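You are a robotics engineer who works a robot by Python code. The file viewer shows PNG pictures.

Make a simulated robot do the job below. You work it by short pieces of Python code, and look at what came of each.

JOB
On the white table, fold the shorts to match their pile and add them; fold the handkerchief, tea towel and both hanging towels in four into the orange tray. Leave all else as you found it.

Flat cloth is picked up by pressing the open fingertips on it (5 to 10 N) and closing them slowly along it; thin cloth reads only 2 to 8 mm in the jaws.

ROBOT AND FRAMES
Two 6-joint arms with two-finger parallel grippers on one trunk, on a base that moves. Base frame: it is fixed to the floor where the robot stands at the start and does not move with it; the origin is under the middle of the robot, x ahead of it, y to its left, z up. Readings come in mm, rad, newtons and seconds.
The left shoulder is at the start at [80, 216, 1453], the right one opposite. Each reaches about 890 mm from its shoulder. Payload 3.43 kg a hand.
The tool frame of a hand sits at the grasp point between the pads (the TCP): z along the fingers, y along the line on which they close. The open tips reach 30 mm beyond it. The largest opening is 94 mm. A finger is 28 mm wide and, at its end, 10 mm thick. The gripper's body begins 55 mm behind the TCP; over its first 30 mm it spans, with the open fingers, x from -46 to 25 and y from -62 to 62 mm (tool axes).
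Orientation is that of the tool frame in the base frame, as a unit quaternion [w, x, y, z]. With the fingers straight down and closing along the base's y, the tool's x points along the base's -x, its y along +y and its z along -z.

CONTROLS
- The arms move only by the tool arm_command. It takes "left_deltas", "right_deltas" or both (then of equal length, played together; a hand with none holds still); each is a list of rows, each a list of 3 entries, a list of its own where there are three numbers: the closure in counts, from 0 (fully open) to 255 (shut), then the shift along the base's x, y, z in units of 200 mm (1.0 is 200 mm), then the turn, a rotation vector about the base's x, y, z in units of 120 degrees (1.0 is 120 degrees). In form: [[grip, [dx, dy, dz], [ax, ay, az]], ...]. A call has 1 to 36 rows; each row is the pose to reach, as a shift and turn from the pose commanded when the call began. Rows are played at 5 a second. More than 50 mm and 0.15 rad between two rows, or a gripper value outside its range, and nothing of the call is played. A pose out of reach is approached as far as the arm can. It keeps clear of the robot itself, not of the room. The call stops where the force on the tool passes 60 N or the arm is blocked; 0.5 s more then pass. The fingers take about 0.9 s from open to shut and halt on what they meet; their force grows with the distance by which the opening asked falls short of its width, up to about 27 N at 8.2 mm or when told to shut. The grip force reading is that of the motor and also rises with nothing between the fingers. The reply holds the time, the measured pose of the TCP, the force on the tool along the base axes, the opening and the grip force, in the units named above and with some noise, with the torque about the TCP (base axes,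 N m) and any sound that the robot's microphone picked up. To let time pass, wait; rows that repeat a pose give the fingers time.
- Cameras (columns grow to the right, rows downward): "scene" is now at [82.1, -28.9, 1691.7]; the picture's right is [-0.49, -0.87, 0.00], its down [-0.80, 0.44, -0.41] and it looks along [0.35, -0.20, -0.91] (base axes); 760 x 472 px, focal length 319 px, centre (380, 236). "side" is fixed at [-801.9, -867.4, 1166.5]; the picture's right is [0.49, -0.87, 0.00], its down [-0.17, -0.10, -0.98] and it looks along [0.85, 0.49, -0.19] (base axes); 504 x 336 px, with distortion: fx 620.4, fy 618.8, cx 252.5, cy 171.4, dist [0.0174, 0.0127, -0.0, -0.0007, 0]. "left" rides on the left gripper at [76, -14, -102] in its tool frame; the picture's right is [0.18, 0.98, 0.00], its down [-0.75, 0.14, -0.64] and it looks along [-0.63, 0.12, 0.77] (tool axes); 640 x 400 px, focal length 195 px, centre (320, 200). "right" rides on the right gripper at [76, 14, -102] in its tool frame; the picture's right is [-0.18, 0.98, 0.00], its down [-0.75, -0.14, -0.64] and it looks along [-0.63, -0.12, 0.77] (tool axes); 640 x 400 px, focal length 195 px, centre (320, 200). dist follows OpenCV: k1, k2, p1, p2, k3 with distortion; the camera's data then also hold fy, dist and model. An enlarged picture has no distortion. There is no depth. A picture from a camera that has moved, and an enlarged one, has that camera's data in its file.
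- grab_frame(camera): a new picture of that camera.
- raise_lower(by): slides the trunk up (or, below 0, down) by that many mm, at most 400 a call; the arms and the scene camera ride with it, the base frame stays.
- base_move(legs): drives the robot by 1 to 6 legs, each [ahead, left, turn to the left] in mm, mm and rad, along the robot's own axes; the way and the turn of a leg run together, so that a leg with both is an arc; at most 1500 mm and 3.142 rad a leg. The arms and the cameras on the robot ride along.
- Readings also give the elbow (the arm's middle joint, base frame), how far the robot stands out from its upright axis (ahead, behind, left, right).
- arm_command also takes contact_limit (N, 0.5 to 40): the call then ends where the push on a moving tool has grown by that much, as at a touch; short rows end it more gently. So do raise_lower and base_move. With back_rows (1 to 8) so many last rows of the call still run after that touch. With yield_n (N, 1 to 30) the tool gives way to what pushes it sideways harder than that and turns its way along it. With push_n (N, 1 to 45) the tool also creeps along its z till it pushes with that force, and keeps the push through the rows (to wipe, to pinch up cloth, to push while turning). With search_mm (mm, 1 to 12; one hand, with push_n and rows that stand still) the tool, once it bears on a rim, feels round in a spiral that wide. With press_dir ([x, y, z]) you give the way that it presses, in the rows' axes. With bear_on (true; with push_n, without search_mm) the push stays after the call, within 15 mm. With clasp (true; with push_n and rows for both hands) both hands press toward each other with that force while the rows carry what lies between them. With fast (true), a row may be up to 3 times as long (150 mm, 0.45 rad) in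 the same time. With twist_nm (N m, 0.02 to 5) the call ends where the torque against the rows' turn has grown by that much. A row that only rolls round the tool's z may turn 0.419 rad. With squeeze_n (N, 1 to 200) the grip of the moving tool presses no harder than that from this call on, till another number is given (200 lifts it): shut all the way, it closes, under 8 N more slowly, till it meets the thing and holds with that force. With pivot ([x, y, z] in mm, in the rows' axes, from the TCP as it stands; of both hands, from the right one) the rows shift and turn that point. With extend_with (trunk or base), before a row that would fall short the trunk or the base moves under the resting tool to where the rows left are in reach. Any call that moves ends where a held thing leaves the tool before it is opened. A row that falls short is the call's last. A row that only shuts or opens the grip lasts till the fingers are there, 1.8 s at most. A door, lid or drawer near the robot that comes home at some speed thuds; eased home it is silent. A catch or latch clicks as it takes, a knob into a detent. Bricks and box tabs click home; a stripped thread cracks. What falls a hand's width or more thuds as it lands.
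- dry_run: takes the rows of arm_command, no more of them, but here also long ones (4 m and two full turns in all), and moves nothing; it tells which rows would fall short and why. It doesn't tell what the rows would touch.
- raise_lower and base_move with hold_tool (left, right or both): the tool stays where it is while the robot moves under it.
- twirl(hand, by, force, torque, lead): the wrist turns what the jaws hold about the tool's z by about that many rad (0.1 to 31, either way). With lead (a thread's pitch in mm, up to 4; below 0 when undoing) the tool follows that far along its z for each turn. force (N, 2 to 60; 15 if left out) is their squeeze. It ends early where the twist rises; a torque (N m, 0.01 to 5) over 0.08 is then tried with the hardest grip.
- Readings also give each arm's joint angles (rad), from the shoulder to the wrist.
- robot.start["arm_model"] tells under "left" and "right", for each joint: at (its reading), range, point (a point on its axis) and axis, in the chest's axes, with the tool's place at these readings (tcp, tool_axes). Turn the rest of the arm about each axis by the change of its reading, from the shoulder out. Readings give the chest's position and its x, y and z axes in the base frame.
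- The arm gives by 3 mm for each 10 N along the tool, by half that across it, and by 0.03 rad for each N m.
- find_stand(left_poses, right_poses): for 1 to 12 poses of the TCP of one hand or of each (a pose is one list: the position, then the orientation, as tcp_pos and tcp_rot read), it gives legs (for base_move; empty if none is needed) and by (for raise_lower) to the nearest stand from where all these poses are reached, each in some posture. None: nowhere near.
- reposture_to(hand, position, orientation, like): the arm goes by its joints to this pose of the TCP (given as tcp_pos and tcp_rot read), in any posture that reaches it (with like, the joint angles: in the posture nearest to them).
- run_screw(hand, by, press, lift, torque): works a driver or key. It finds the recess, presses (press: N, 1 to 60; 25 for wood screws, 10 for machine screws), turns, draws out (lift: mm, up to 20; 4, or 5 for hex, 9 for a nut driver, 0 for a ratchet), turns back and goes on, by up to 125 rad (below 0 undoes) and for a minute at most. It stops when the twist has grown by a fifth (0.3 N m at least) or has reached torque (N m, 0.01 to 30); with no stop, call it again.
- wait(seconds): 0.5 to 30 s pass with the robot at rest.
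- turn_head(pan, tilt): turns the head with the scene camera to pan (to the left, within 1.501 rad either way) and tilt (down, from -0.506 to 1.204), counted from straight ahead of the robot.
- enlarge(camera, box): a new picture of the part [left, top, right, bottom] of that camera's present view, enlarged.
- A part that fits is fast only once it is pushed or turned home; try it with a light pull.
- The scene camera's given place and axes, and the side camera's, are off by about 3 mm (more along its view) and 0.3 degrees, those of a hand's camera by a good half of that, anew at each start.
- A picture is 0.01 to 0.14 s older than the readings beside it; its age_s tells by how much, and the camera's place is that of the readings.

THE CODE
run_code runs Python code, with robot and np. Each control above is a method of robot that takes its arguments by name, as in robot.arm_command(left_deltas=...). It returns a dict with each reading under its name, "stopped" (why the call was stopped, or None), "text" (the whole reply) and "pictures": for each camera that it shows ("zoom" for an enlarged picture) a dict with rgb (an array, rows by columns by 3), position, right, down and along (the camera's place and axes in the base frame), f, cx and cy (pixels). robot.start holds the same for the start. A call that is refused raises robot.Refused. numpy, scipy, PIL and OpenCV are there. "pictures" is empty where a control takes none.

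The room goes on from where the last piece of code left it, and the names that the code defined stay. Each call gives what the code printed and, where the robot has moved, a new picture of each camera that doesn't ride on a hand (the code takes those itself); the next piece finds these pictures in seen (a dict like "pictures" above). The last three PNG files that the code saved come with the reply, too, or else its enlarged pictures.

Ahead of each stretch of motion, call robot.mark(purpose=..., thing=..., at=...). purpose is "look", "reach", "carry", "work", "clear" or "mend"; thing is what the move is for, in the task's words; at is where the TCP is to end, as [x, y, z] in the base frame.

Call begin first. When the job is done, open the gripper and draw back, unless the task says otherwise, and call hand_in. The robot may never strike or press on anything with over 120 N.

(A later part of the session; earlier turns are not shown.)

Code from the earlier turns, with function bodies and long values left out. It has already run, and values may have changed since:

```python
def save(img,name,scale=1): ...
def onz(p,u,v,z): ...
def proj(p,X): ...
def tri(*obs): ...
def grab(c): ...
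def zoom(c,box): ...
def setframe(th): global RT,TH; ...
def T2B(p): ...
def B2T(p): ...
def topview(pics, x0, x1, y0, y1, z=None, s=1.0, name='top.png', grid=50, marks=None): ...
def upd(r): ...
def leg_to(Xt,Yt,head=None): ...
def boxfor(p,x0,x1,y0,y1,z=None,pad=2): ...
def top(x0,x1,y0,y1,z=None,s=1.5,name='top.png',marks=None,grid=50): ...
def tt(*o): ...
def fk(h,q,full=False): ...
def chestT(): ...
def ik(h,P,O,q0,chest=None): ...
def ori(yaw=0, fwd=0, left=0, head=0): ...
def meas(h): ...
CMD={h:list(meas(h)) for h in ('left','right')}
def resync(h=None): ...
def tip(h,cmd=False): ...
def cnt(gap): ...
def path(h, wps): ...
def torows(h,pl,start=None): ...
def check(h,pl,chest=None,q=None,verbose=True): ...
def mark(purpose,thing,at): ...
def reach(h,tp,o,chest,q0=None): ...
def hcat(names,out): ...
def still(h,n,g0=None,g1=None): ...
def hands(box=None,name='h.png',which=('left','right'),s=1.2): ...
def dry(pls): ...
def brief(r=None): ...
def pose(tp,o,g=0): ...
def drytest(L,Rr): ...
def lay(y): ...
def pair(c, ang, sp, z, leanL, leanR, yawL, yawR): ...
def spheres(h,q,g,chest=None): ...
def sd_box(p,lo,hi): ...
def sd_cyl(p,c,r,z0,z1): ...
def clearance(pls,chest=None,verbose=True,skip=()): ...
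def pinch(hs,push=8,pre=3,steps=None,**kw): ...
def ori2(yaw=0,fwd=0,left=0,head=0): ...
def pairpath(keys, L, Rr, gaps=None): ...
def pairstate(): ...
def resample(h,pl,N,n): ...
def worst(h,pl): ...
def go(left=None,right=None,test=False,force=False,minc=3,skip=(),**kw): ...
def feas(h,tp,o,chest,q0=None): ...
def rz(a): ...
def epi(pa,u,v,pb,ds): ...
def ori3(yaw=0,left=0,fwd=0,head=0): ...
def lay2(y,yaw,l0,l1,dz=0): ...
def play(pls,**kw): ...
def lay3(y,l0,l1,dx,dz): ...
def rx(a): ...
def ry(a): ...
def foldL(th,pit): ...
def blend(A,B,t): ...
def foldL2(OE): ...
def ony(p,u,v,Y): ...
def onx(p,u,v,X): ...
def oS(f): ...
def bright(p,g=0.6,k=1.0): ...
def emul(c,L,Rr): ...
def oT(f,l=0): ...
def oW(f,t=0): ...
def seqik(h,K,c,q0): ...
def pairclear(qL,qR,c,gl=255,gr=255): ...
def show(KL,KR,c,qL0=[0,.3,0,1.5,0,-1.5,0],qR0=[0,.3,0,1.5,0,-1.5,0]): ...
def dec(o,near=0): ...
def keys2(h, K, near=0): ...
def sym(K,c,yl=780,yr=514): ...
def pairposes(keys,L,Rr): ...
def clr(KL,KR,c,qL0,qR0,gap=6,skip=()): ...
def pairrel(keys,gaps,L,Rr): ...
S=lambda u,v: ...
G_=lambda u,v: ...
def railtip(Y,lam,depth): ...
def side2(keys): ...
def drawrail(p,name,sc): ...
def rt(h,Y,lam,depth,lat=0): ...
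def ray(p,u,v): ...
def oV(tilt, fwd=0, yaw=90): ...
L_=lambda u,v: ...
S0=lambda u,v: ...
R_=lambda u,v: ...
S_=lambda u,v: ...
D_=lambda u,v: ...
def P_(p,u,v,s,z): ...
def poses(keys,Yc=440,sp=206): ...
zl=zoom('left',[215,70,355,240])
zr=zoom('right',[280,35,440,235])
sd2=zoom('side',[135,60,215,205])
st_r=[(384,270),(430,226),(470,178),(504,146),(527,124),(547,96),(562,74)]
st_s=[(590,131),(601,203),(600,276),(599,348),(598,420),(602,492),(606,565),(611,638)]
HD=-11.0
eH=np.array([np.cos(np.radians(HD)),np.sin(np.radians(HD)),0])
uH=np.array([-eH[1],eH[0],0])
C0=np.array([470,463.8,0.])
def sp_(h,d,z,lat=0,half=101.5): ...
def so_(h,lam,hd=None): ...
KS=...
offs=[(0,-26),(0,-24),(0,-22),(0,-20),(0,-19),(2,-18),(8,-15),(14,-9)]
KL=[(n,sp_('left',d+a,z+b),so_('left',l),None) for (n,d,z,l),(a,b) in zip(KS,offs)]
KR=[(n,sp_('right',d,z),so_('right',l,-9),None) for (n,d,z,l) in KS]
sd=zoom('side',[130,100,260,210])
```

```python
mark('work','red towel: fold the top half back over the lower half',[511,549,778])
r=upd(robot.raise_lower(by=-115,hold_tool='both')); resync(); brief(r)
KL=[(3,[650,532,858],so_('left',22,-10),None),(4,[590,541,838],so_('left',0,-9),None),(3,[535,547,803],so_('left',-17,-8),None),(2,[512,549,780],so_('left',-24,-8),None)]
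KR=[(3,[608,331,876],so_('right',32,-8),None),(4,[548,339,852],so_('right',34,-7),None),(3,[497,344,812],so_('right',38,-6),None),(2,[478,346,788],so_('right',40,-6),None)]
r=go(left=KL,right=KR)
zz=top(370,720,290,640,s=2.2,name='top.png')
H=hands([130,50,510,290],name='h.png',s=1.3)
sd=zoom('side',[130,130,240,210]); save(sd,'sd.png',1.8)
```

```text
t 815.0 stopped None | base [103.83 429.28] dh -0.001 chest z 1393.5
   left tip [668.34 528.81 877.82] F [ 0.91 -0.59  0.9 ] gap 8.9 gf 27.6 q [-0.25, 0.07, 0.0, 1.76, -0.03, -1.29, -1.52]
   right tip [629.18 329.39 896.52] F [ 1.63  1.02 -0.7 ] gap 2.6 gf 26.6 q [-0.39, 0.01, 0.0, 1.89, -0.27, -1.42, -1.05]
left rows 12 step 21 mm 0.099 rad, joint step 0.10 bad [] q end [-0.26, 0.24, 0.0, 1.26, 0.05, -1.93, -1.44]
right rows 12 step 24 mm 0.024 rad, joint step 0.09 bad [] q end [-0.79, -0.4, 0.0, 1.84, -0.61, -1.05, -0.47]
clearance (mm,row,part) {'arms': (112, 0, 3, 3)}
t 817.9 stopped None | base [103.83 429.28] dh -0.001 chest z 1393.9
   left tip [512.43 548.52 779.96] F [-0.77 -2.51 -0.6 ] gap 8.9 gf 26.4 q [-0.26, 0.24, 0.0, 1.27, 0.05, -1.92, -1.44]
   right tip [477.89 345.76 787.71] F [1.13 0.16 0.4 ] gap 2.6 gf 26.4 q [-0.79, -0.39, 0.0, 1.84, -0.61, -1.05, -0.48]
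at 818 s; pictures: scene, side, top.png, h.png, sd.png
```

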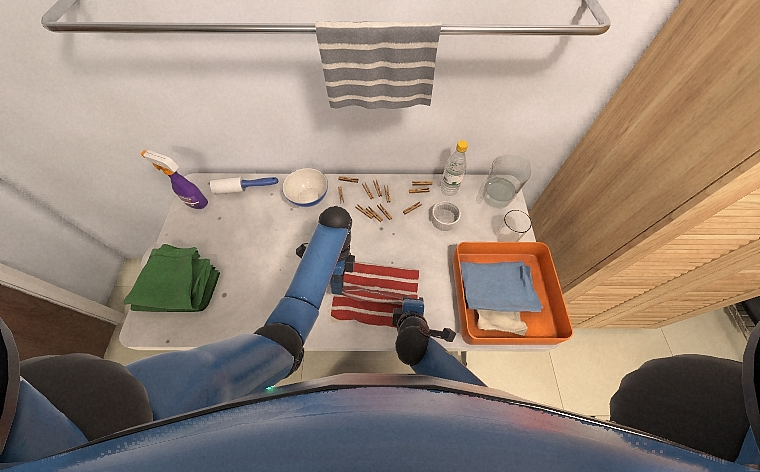

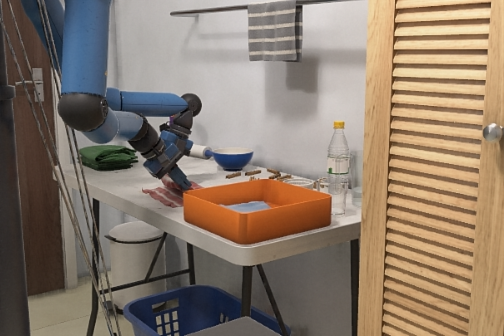

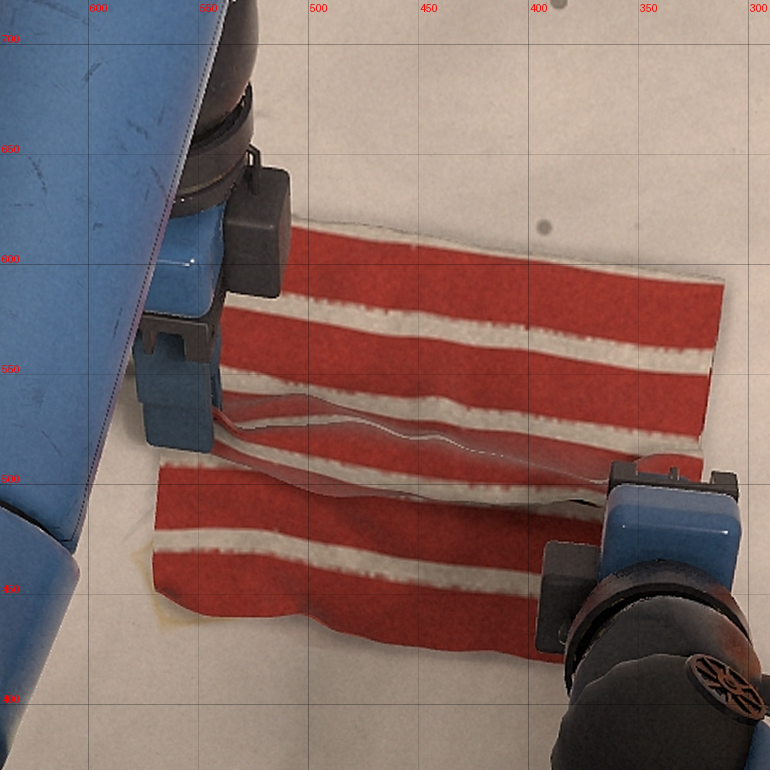

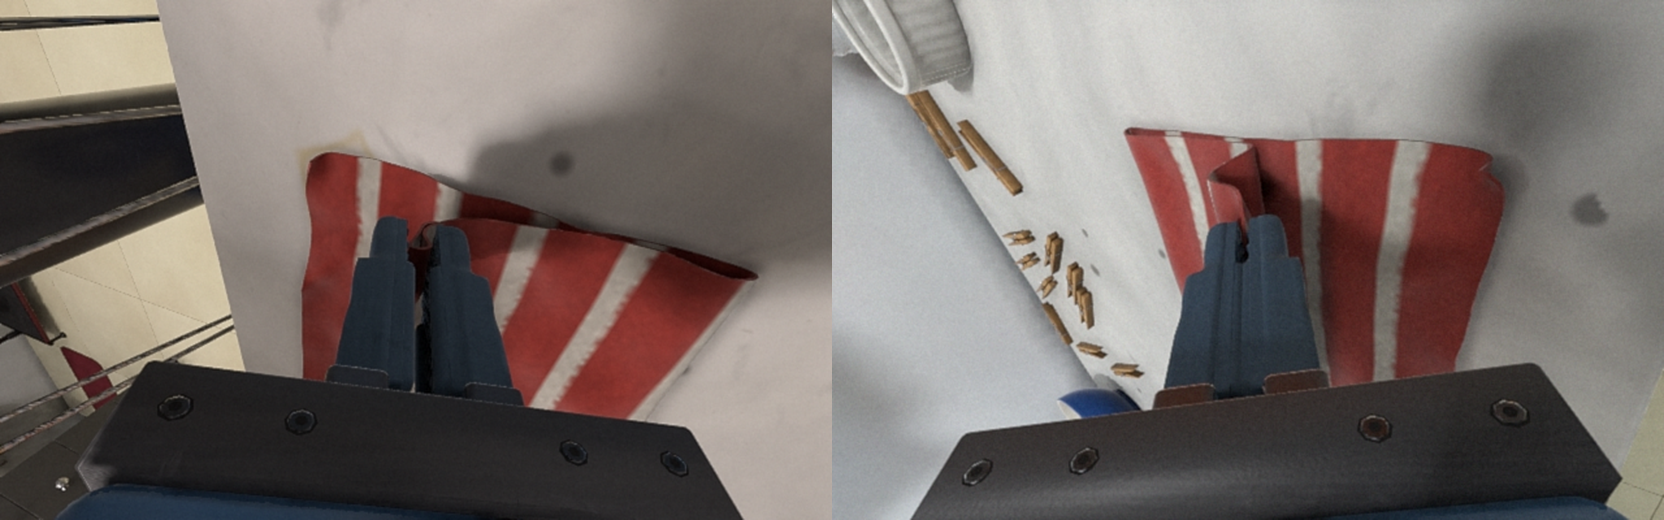

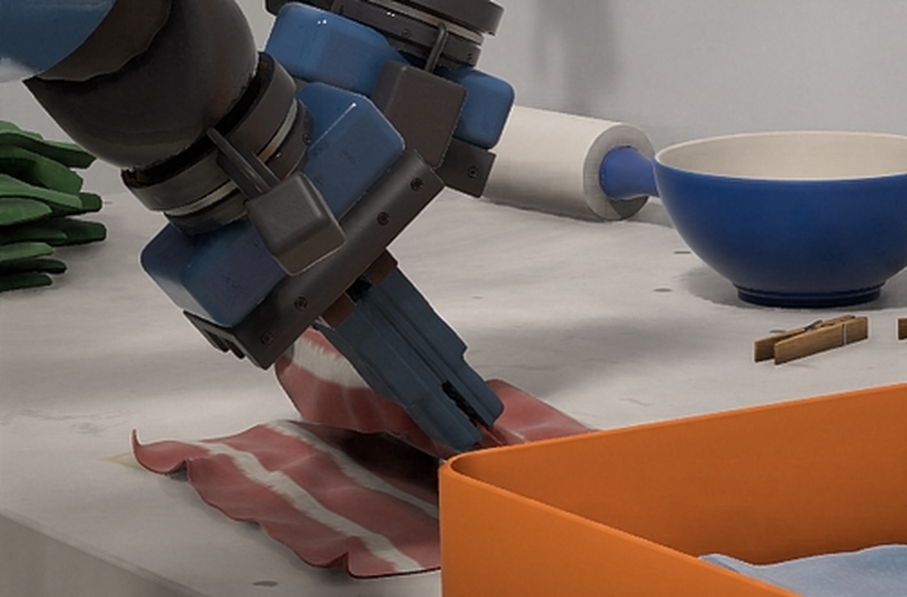

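```python
mark('work','red towel: roll the fold so the lower hem stands out',[541,546,784])
KL=[(3,[572,543,832],so_('left',-6,-8),None),(3,[635,537,843],so_('left',14,-8),None),(2,[657,535,828],so_('left',20,-8),None),(3,[603,540,838],so_('left',4,-8),None),(3,[563,544,810],so_('left',-12,-8),None),(2,[542,546,784],so_('left',-20,-8),None)]
KR=[(3,[532,342,850],so_('right',36,-6),None),(3,[598,336,872],so_('right',32,-6),None),(2,[624,334,857],so_('right',31,-6),None),(3,[558,340,864],so_('right',34,-6),None),(3,[508,344,828],so_('right',37,-6),None),(2,[483,346,794],so_('right',40,-6),None)]
r=go(left=KL,right=KR)
zz=top(370,720,290,640,s=2.2,name='top.png')
H=hands([130,50,510,290],name='h.png',s=1.3)
sd=zoom('side',[130,130,240,210]); save(sd,'sd.png',1.8)
```

```text
left rows 16 step 29 mm 0.116 rad, joint step 0.12 bad [] q end [-0.25, 0.29, 0.0, 1.24, 0.04, -1.87, -1.45]
right rows 16 step 32 mm 0.026 rad, joint step 0.14 bad [] q end [-0.77, -0.39, 0.0, 1.85, -0.6, -1.06, -0.5]
clearance (mm,row,part) {'arms': (113, 1, 3, 3)}
t 821.9 stopped None | base [103.83 429.28] dh -0.001 chest z 1393.9
   left tip [542.18 546.37 784.2 ] F [ 1.54 -0.54 -0.5 ] gap 8.9 gf 26.7 q [-0.25, 0.28, 0.0, 1.24, 0.04, -1.87, -1.45]
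   right tip [482.53 346.1  794.02] F [0.67 2.25 1.8 ] gap 2.6 gf 27.5 q [-0.77, -0.39, 0.0, 1.85, -0.6, -1.06, -0.5]
at 822 s; pictures: scene, side, top.png, h.png, sd.png
```

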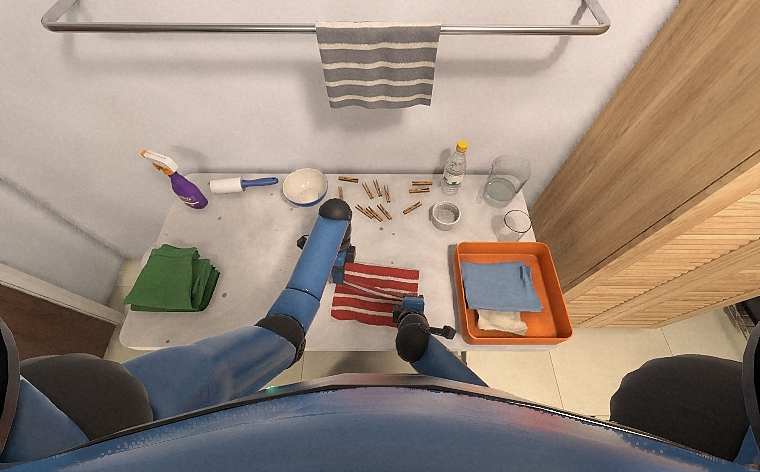

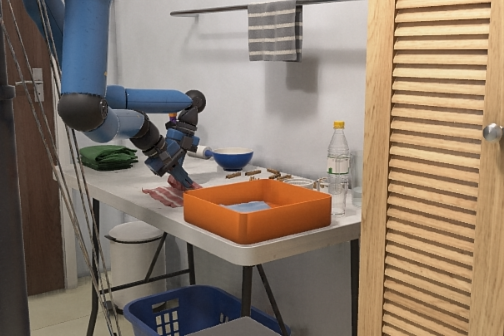

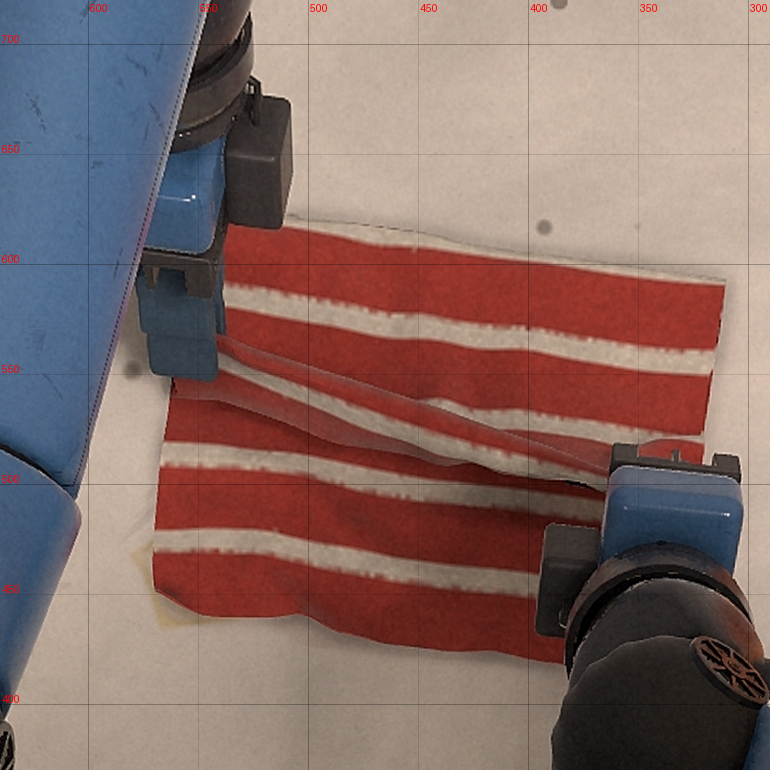

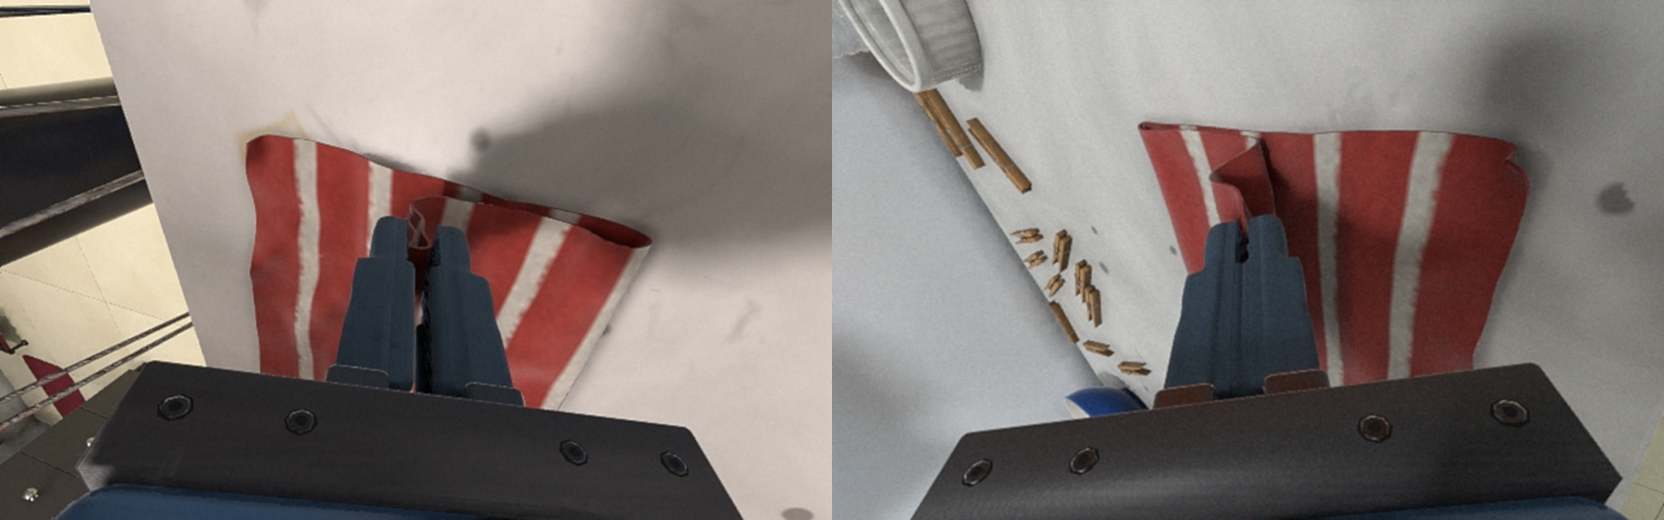

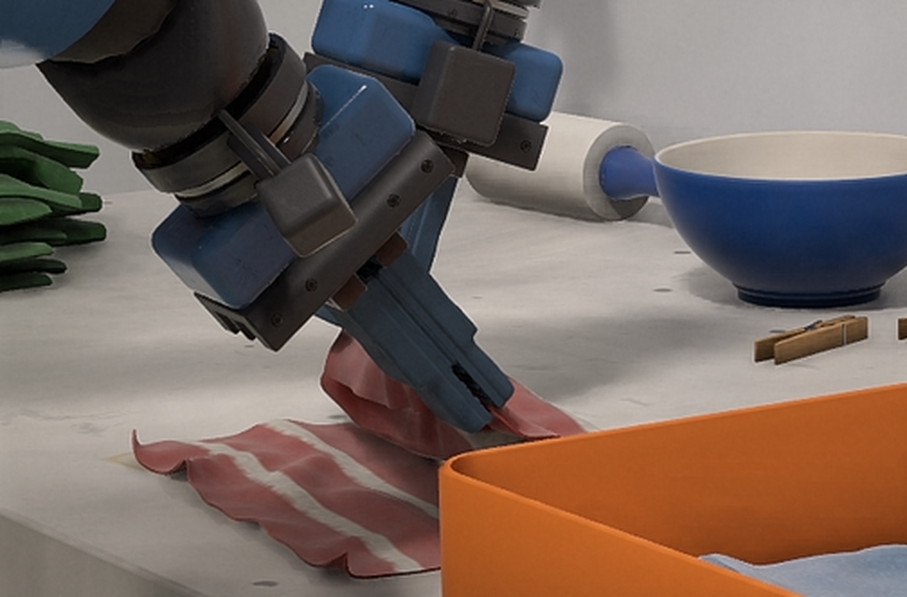

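```python
mark('mend','red towel: roll the fold so the lower hem stands out',[544,546,784])
KL=[(3,[574,543,849],so_('left',-6,-8),None),(2,[627,538,866],so_('left',8,-8),None),(2,[672,534,852],so_('left',20,-8),None),(2,[684,533,824],so_('left',22,-8),None),(3,[628,538,830],so_('left',6,-8),None),(2,[580,543,819],so_('left',-8,-8),None),(3,[544,546,784],so_('left',-20,-8),None)]
KR=[(3,[533,342,878],so_('right',36,-6),None),(2,[594,337,897],so_('right',33,-6),None),(2,[640,333,885],so_('right',31,-6),None),(2,[652,332,857],so_('right',31,-6),None),(3,[590,337,864],so_('right',33,-6),None),(2,[530,342,846],so_('right',36,-6),None),(3,[484,346,794],so_('right',40,-6),None)]
r=go(left=KL,right=KR)
zz=top(370,720,290,640,s=2.2,name='top.png')
H=hands([130,50,510,290],name='h.png',s=1.3)
sd=zoom('side',[130,130,240,210]); save(sd,'sd.png',1.8)
```

```text
left rows 17 step 28 mm 0.122 rad, joint step 0.17 bad [] q end [-0.25, 0.29, 0.0, 1.23, 0.04, -1.87, -1.45]
right rows 17 step 39 mm 0.026 rad, joint step 0.14 bad [] q end [-0.77, -0.39, 0.0, 1.85, -0.6, -1.05, -0.51]
clearance (mm,row,part) {'arms': (113, 4, 3, 3)}
t 825.7 stopped None | base [103.83 429.28] dh -0.001 chest z 1393.9
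   left tip [543.7  545.72 783.31] F [ 1.02 -1.63 -0.1 ] gap 8.9 gf 26.8 q [-0.25, 0.29, 0.0, 1.23, 0.04, -1.87, -1.46]
   right tip [484.52 346.09 794.13] F [ 0.53 -0.97  0.2 ] gap 2.6 gf 26.9 q [-0.77, -0.38, 0.0, 1.85, -0.6, -1.06, -0.51]
at 826 s; pictures: scene, side, top.png, h.png, sd.png
```

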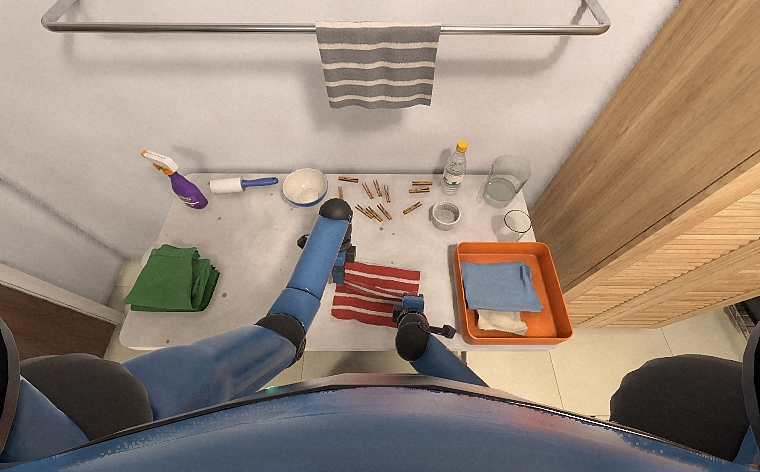

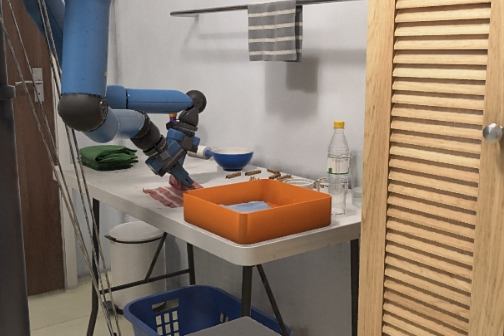

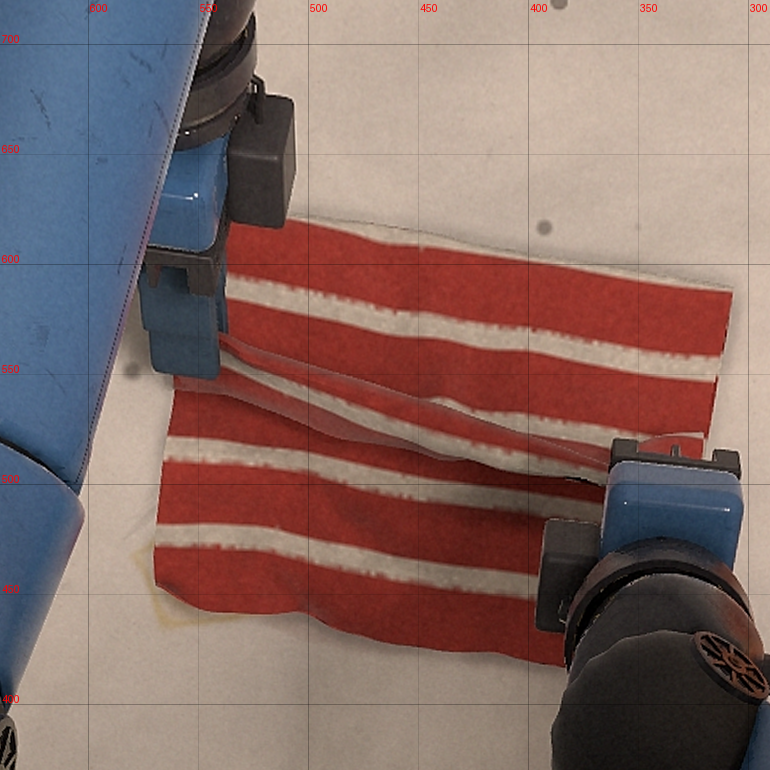

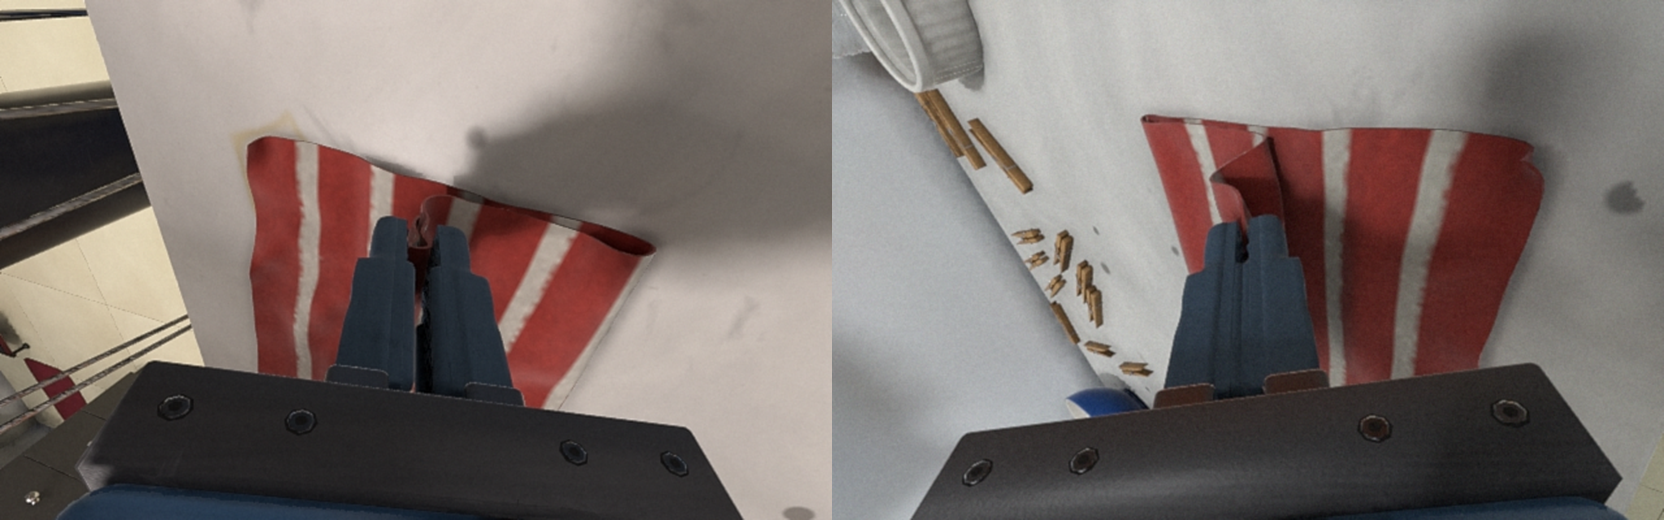

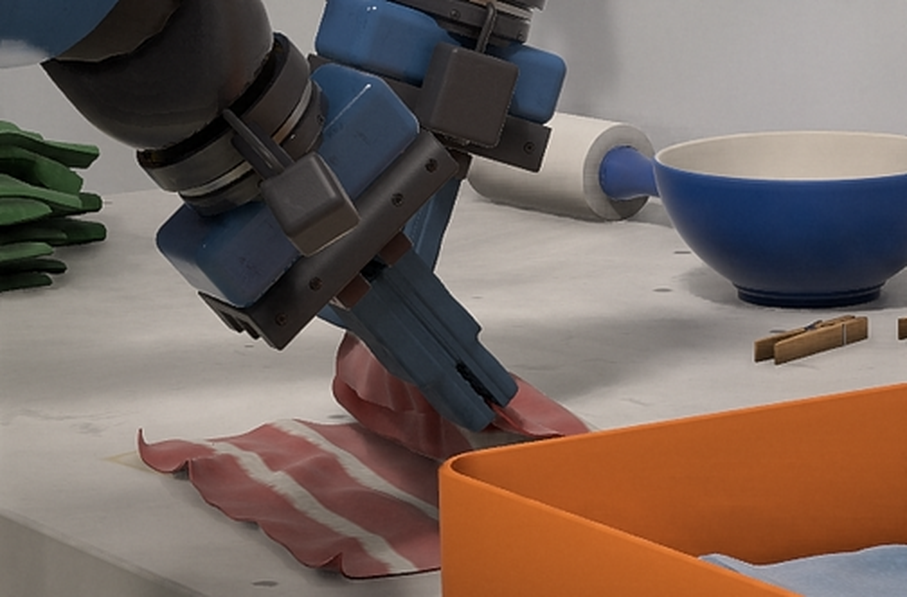

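```python
mark('work','red towel: lay the top hem on the lower hem',[548,545,751])
KL=[(3,[517,547,792],so_('left',-22,-8),None),(2,[533,546,768],so_('left',-18,-8),None),(3,[549,545,751],so_('left',-5,-8),None)]
KR=[(3,[465,347,796],so_('right',40,-6),None),(2,[476,347,779],so_('right',40,-6),None),(3,[487,347,766],so_('right',38,-6),None)]
r=go(left=KL,right=KR)
zz=top(370,720,290,640,s=2.2,name='top.png')
H=hands([130,50,510,290],name='h.png',s=1.3)
sd=zoom('side',[130,130,240,210]); save(sd,'sd.png',1.8)
```

```text
left rows 8 step 16 mm 0.076 rad, joint step 0.07 bad [] q end [-0.27, 0.13, 0.0, 1.38, 0.01, -1.6, -1.44]
right rows 8 step 12 mm 0.012 rad, joint step 0.04 bad [] q end [-0.74, -0.35, 0.0, 1.75, -0.58, -1.0, -0.51]
clearance (mm,row,part) {'arms': (114, 7, 3, 3)}
t 827.8 stopped None | base [103.83 429.28] dh -0.001 chest z 1393.9
   left tip [549.1  545.66 751.41] F [ 0.74 -0.45  0.5 ] gap 8.9 gf 26.7 q [-0.26, 0.13, 0.0, 1.39, 0.02, -1.6, -1.45]
   right tip [487.41 346.96 765.76] F [ 0.59 -1.38 -0.9 ] gap 2.6 gf 27.2 q [-0.74, -0.35, 0.0, 1.75, -0.58, -1.01, -0.51]
at 828 s; pictures: scene, side, top.png, h.png, sd.png
```

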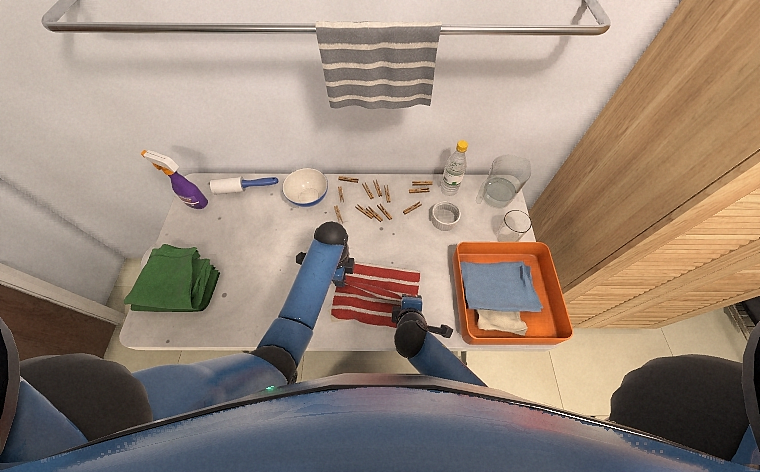

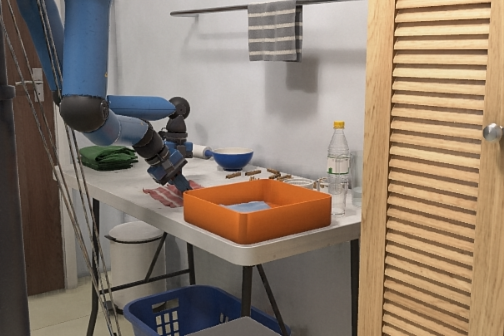

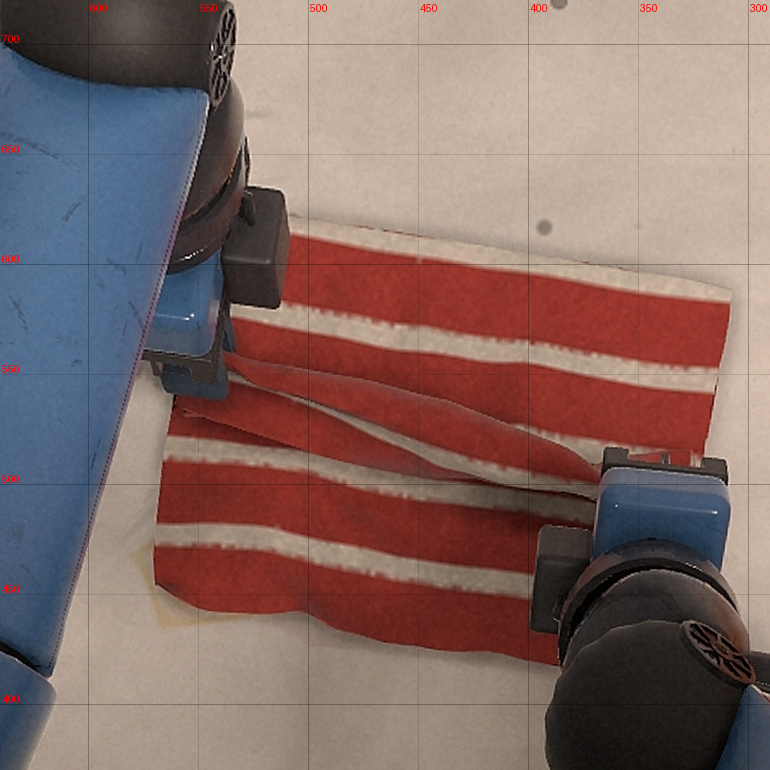

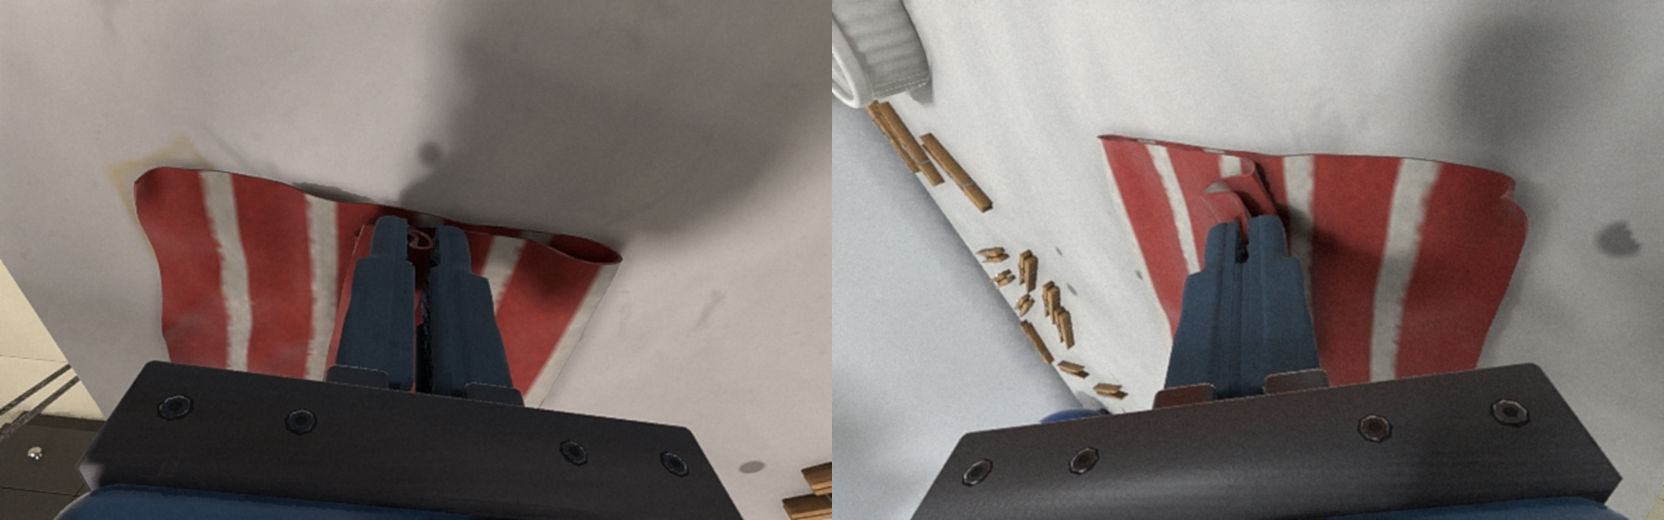

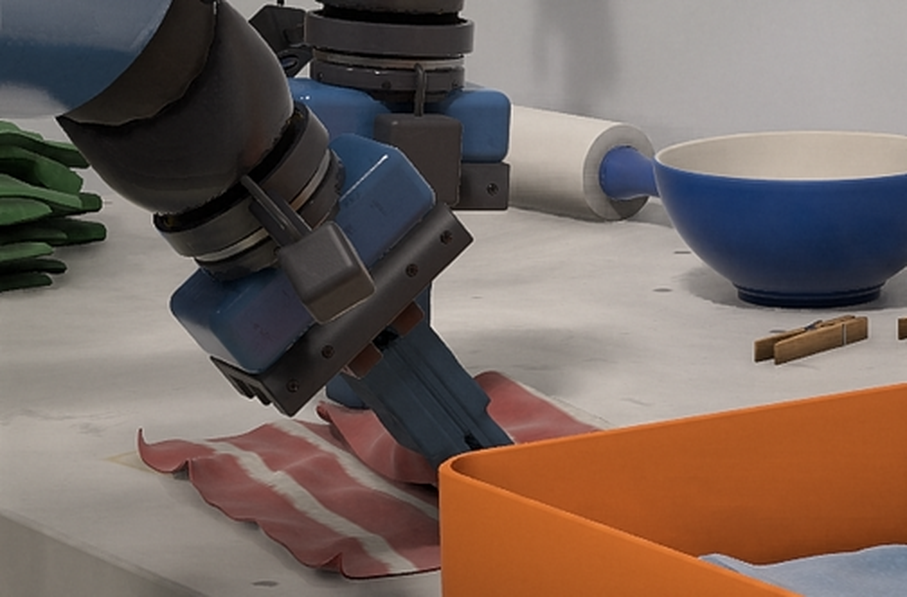

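```python
zl=zoom('left',[265,120,385,220]); save(zl,'zl.png',1.5)
zr=zoom('right',[245,100,385,220]); save(zr,'zr.png',1.5)
p=grab('scene'); zs=zoom('scene',boxfor(p,480,590,340,580,None)); save(zs,'zs.png',1.6)
```

```text
at 828 s; pictures: zl.png, zr.png, zs.png
```

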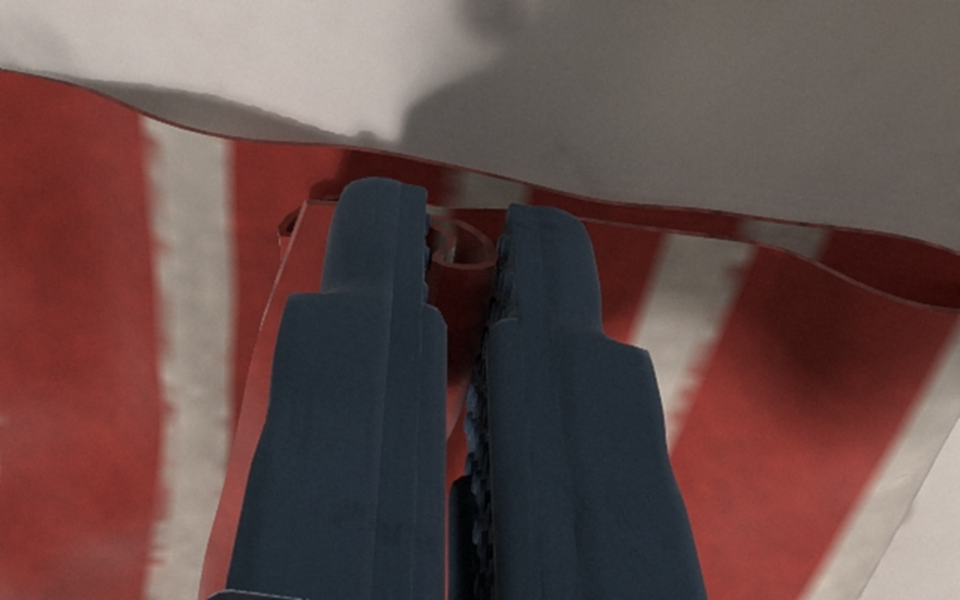

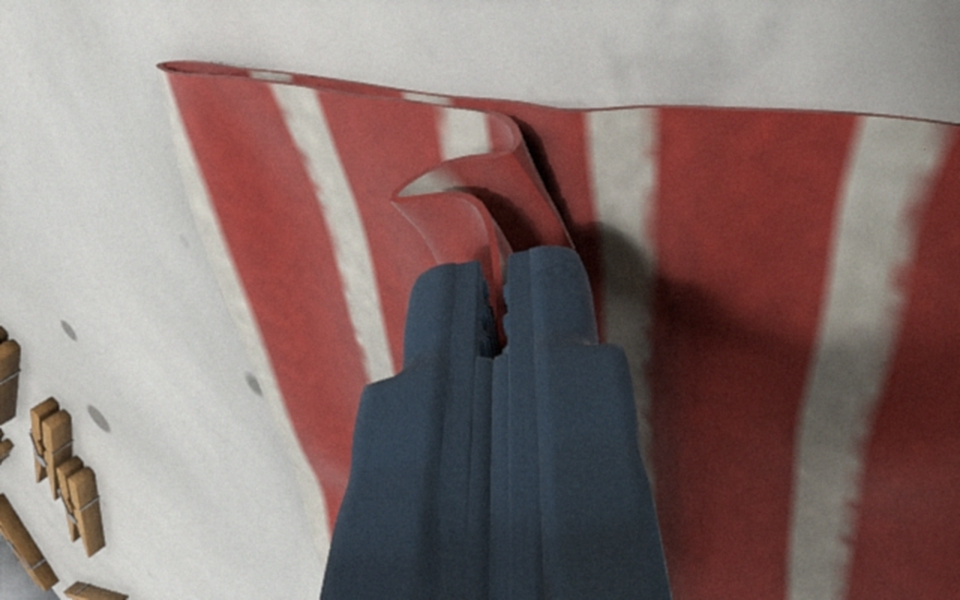

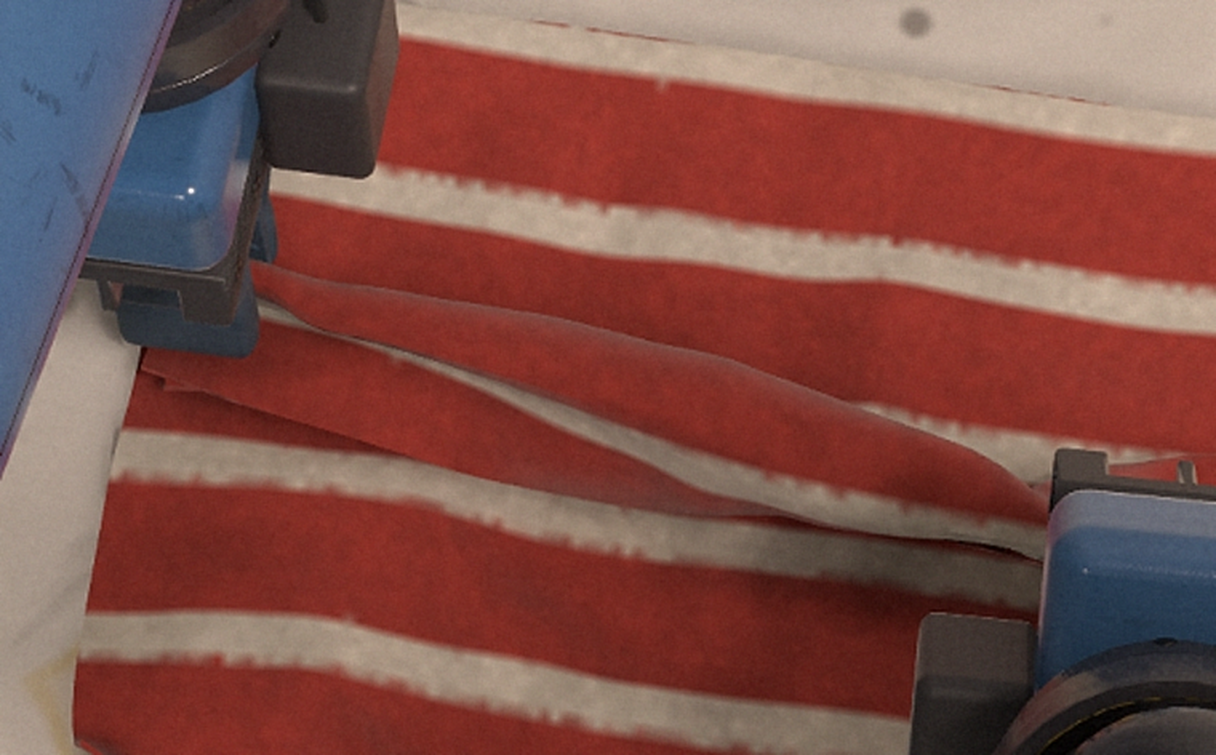

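```python
mark('work','red towel: draw the top ply straight',[512,549,751])
KL=[(5,[512,549,751.5],so_('left',-2,-8),None)]
KR=[(5,[447,349,768],so_('right',40,-6),None)]
r=go(left=KL,right=KR)
zl=zoom('left',[205,100,445,260]); save(zl,'zl.png',1.5)
zr=zoom('right',[205,80,445,240]); save(zr,'zr.png',1.5)
zz=top(370,720,290,640,s=2.2,name='top.png')
```

```text
left rows 5 step 8 mm 0.010 rad, joint step 0.03 bad [] q end [-0.29, -0.0, 0.0, 1.55, 0.01, -1.58, -1.42]
right rows 5 step 8 mm 0.007 rad, joint step 0.04 bad [] q end [-0.91, -0.43, 0.0, 1.79, -0.68, -1.06, -0.31]
clearance (mm,row,part) {'arms': (115, 0, 3, 3)}
t 829.4 stopped None | base [103.83 429.28] dh -0.001 chest z 1393.9
   left tip [512.03 548.17 751.32] F [ 1.4  -0.49 -0.5 ] gap 8.9 gf 26.9 q [-0.29, -0.0, 0.0, 1.55, 0.0, -1.58, -1.42]
   right tip [447.22 348.53 768.15] F [ 1.54 -0.54  0.2 ] gap 2.6 gf 27.0 q [-0.92, -0.43, 0.0, 1.79, -0.68, -1.06, -0.3]
at 829 s; pictures: scene, side, zl.png, zr.png, top.png
```

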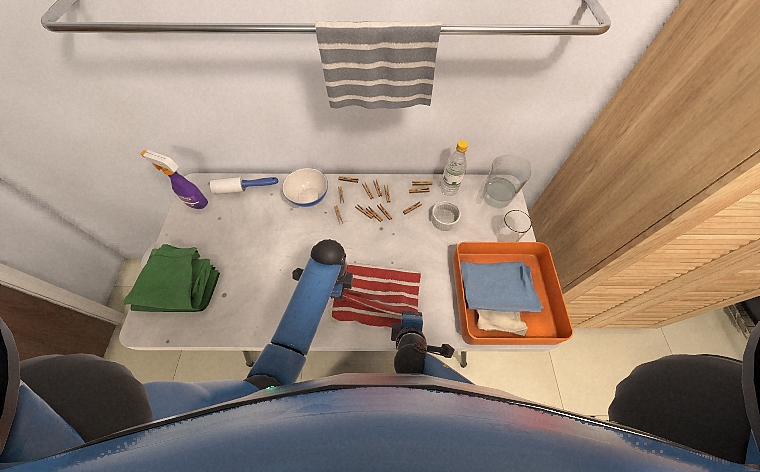

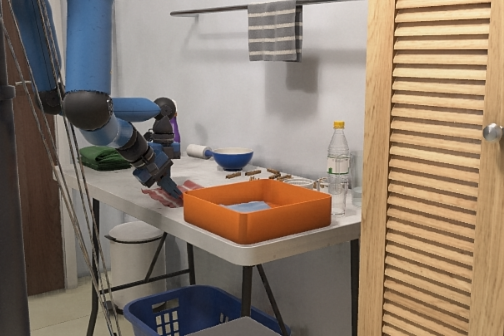

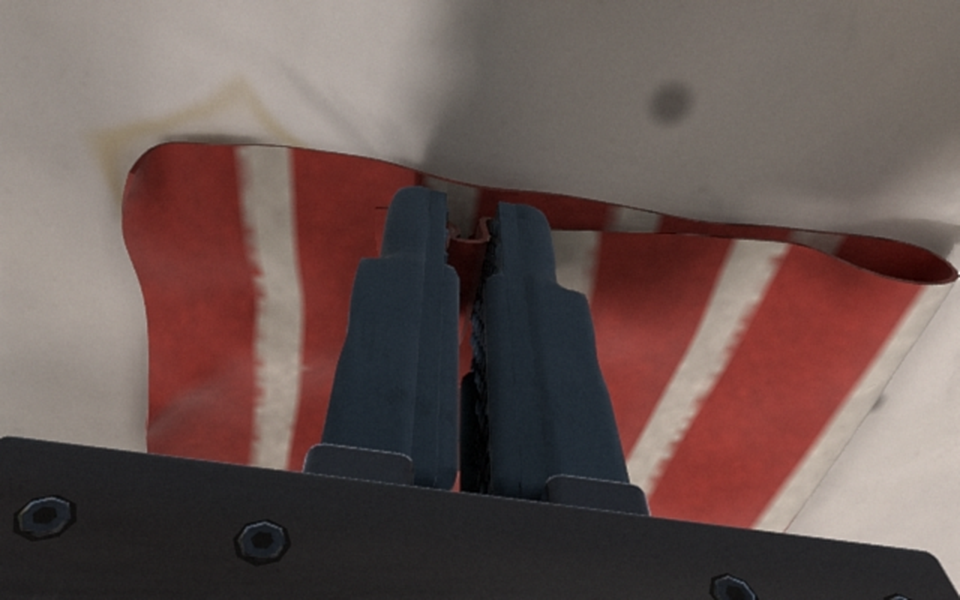

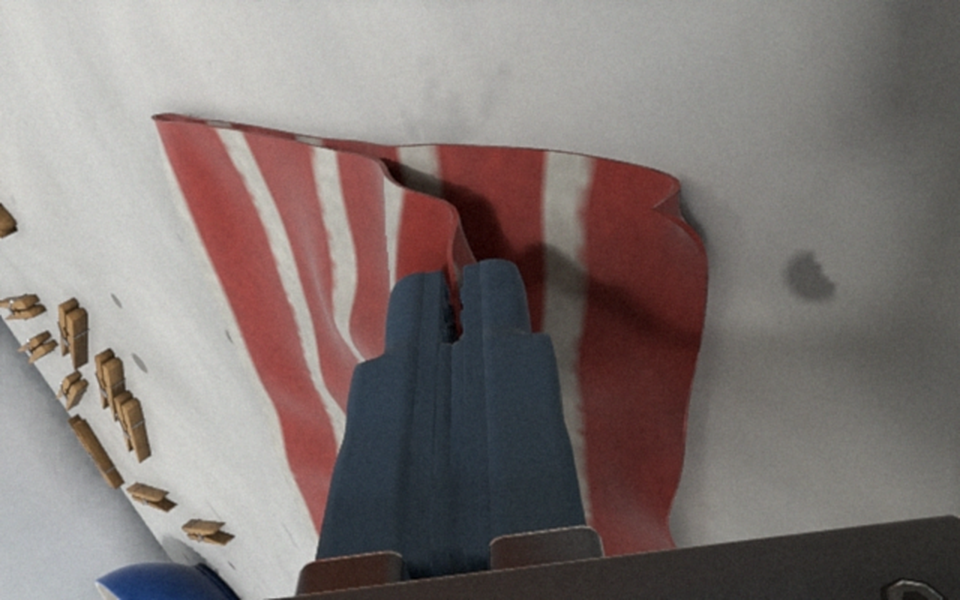

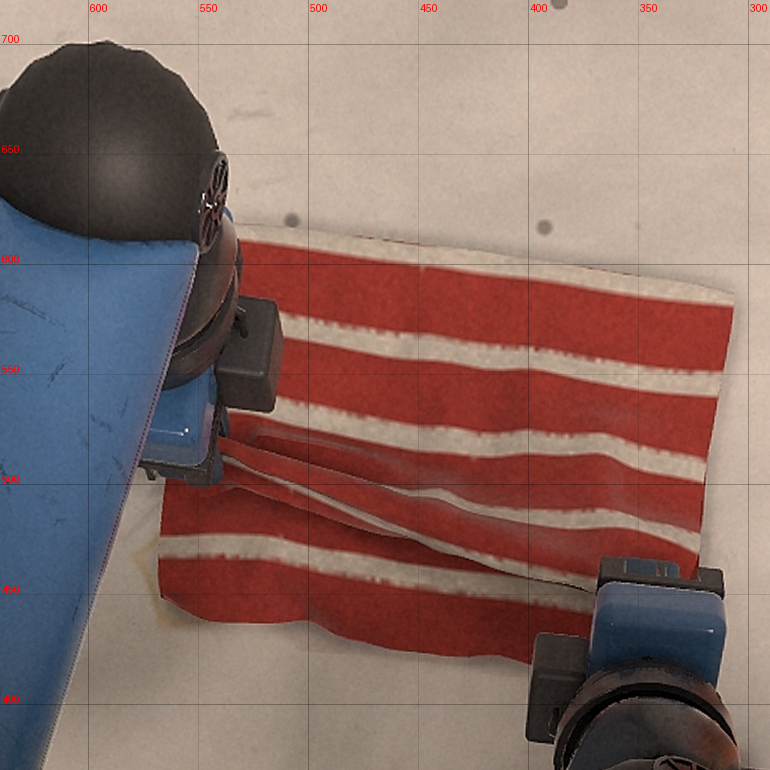

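```python
mark('work','red towel: spread the top hem flat',[484,552,744])
e8=np.array([np.cos(np.radians(-8)),np.sin(np.radians(-8)),0])
o=so_('left',0,-8)
r=go(left=[(2,[512,548.5,746],o,None)])
P0,O0=CMD['left']
gs=[0,0,0,18,28,38,48,58,66,66,66]; sh=[0,0,0,0,4,9,14,19,24,28,28]
pl=[(P0-e8*s,O0,255 if g==0 else cnt(g)) for g,s in zip(gs,sh)]
r=play({'left':pl},push_n=5,press_dir=[0,0,-1]); brief(r)
zl=zoom('left',[205,100,445,260]); save(zl,'zl.png',1.5)
zr=zoom('right',[205,80,445,240]); save(zr,'zr.png',1.5)
zz=top(370,720,290,640,s=2.2,name='top.png')
```

```text
left rows 2 step 3 mm 0.019 rad, joint step 0.03 bad [] q end [-0.29, -0.03, 0.0, 1.56, -0.0, -1.53, -1.42]
clearance (mm,row,part) {'arms': (116, 0, 3, 3)}
t 830.2 stopped None | base [103.83 429.28] dh -0.001 chest z 1394.0
   left tip [511.99 548.95 746.9 ] F [-0.32 -0.03  1.6 ] gap 8.9 gf 26.6 q [-0.29, -0.03, 0.0, 1.56, -0.0, -1.53, -1.41]
   right tip [447.18 348.82 768.51] F [ 1.56 -0.09  0.2 ] gap 2.6 gf 27.2 q [-0.92, -0.43, 0.0, 1.79, -0.68, -1.06, -0.3]
t 832.8 stopped None | base [103.83 429.28] dh -0.001 chest z 1394.0
   left tip [484.98 552.72 743.1 ] F [ 1.61 -0.72  4.1 ] gap 66.0 gf 0.5 q [-0.3, -0.11, 0.0, 1.63, -0.0, -1.51, -1.4]
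   right tip [447.12 348.47 768.41] F [ 1.21 -0.79  0.4 ] gap 2.6 gf 26.9 q [-0.92, -0.43, 0.0, 1.79, -0.68, -1.06, -0.3]
at 833 s; pictures: scene, side, zl.png, zr.png, top.png
```

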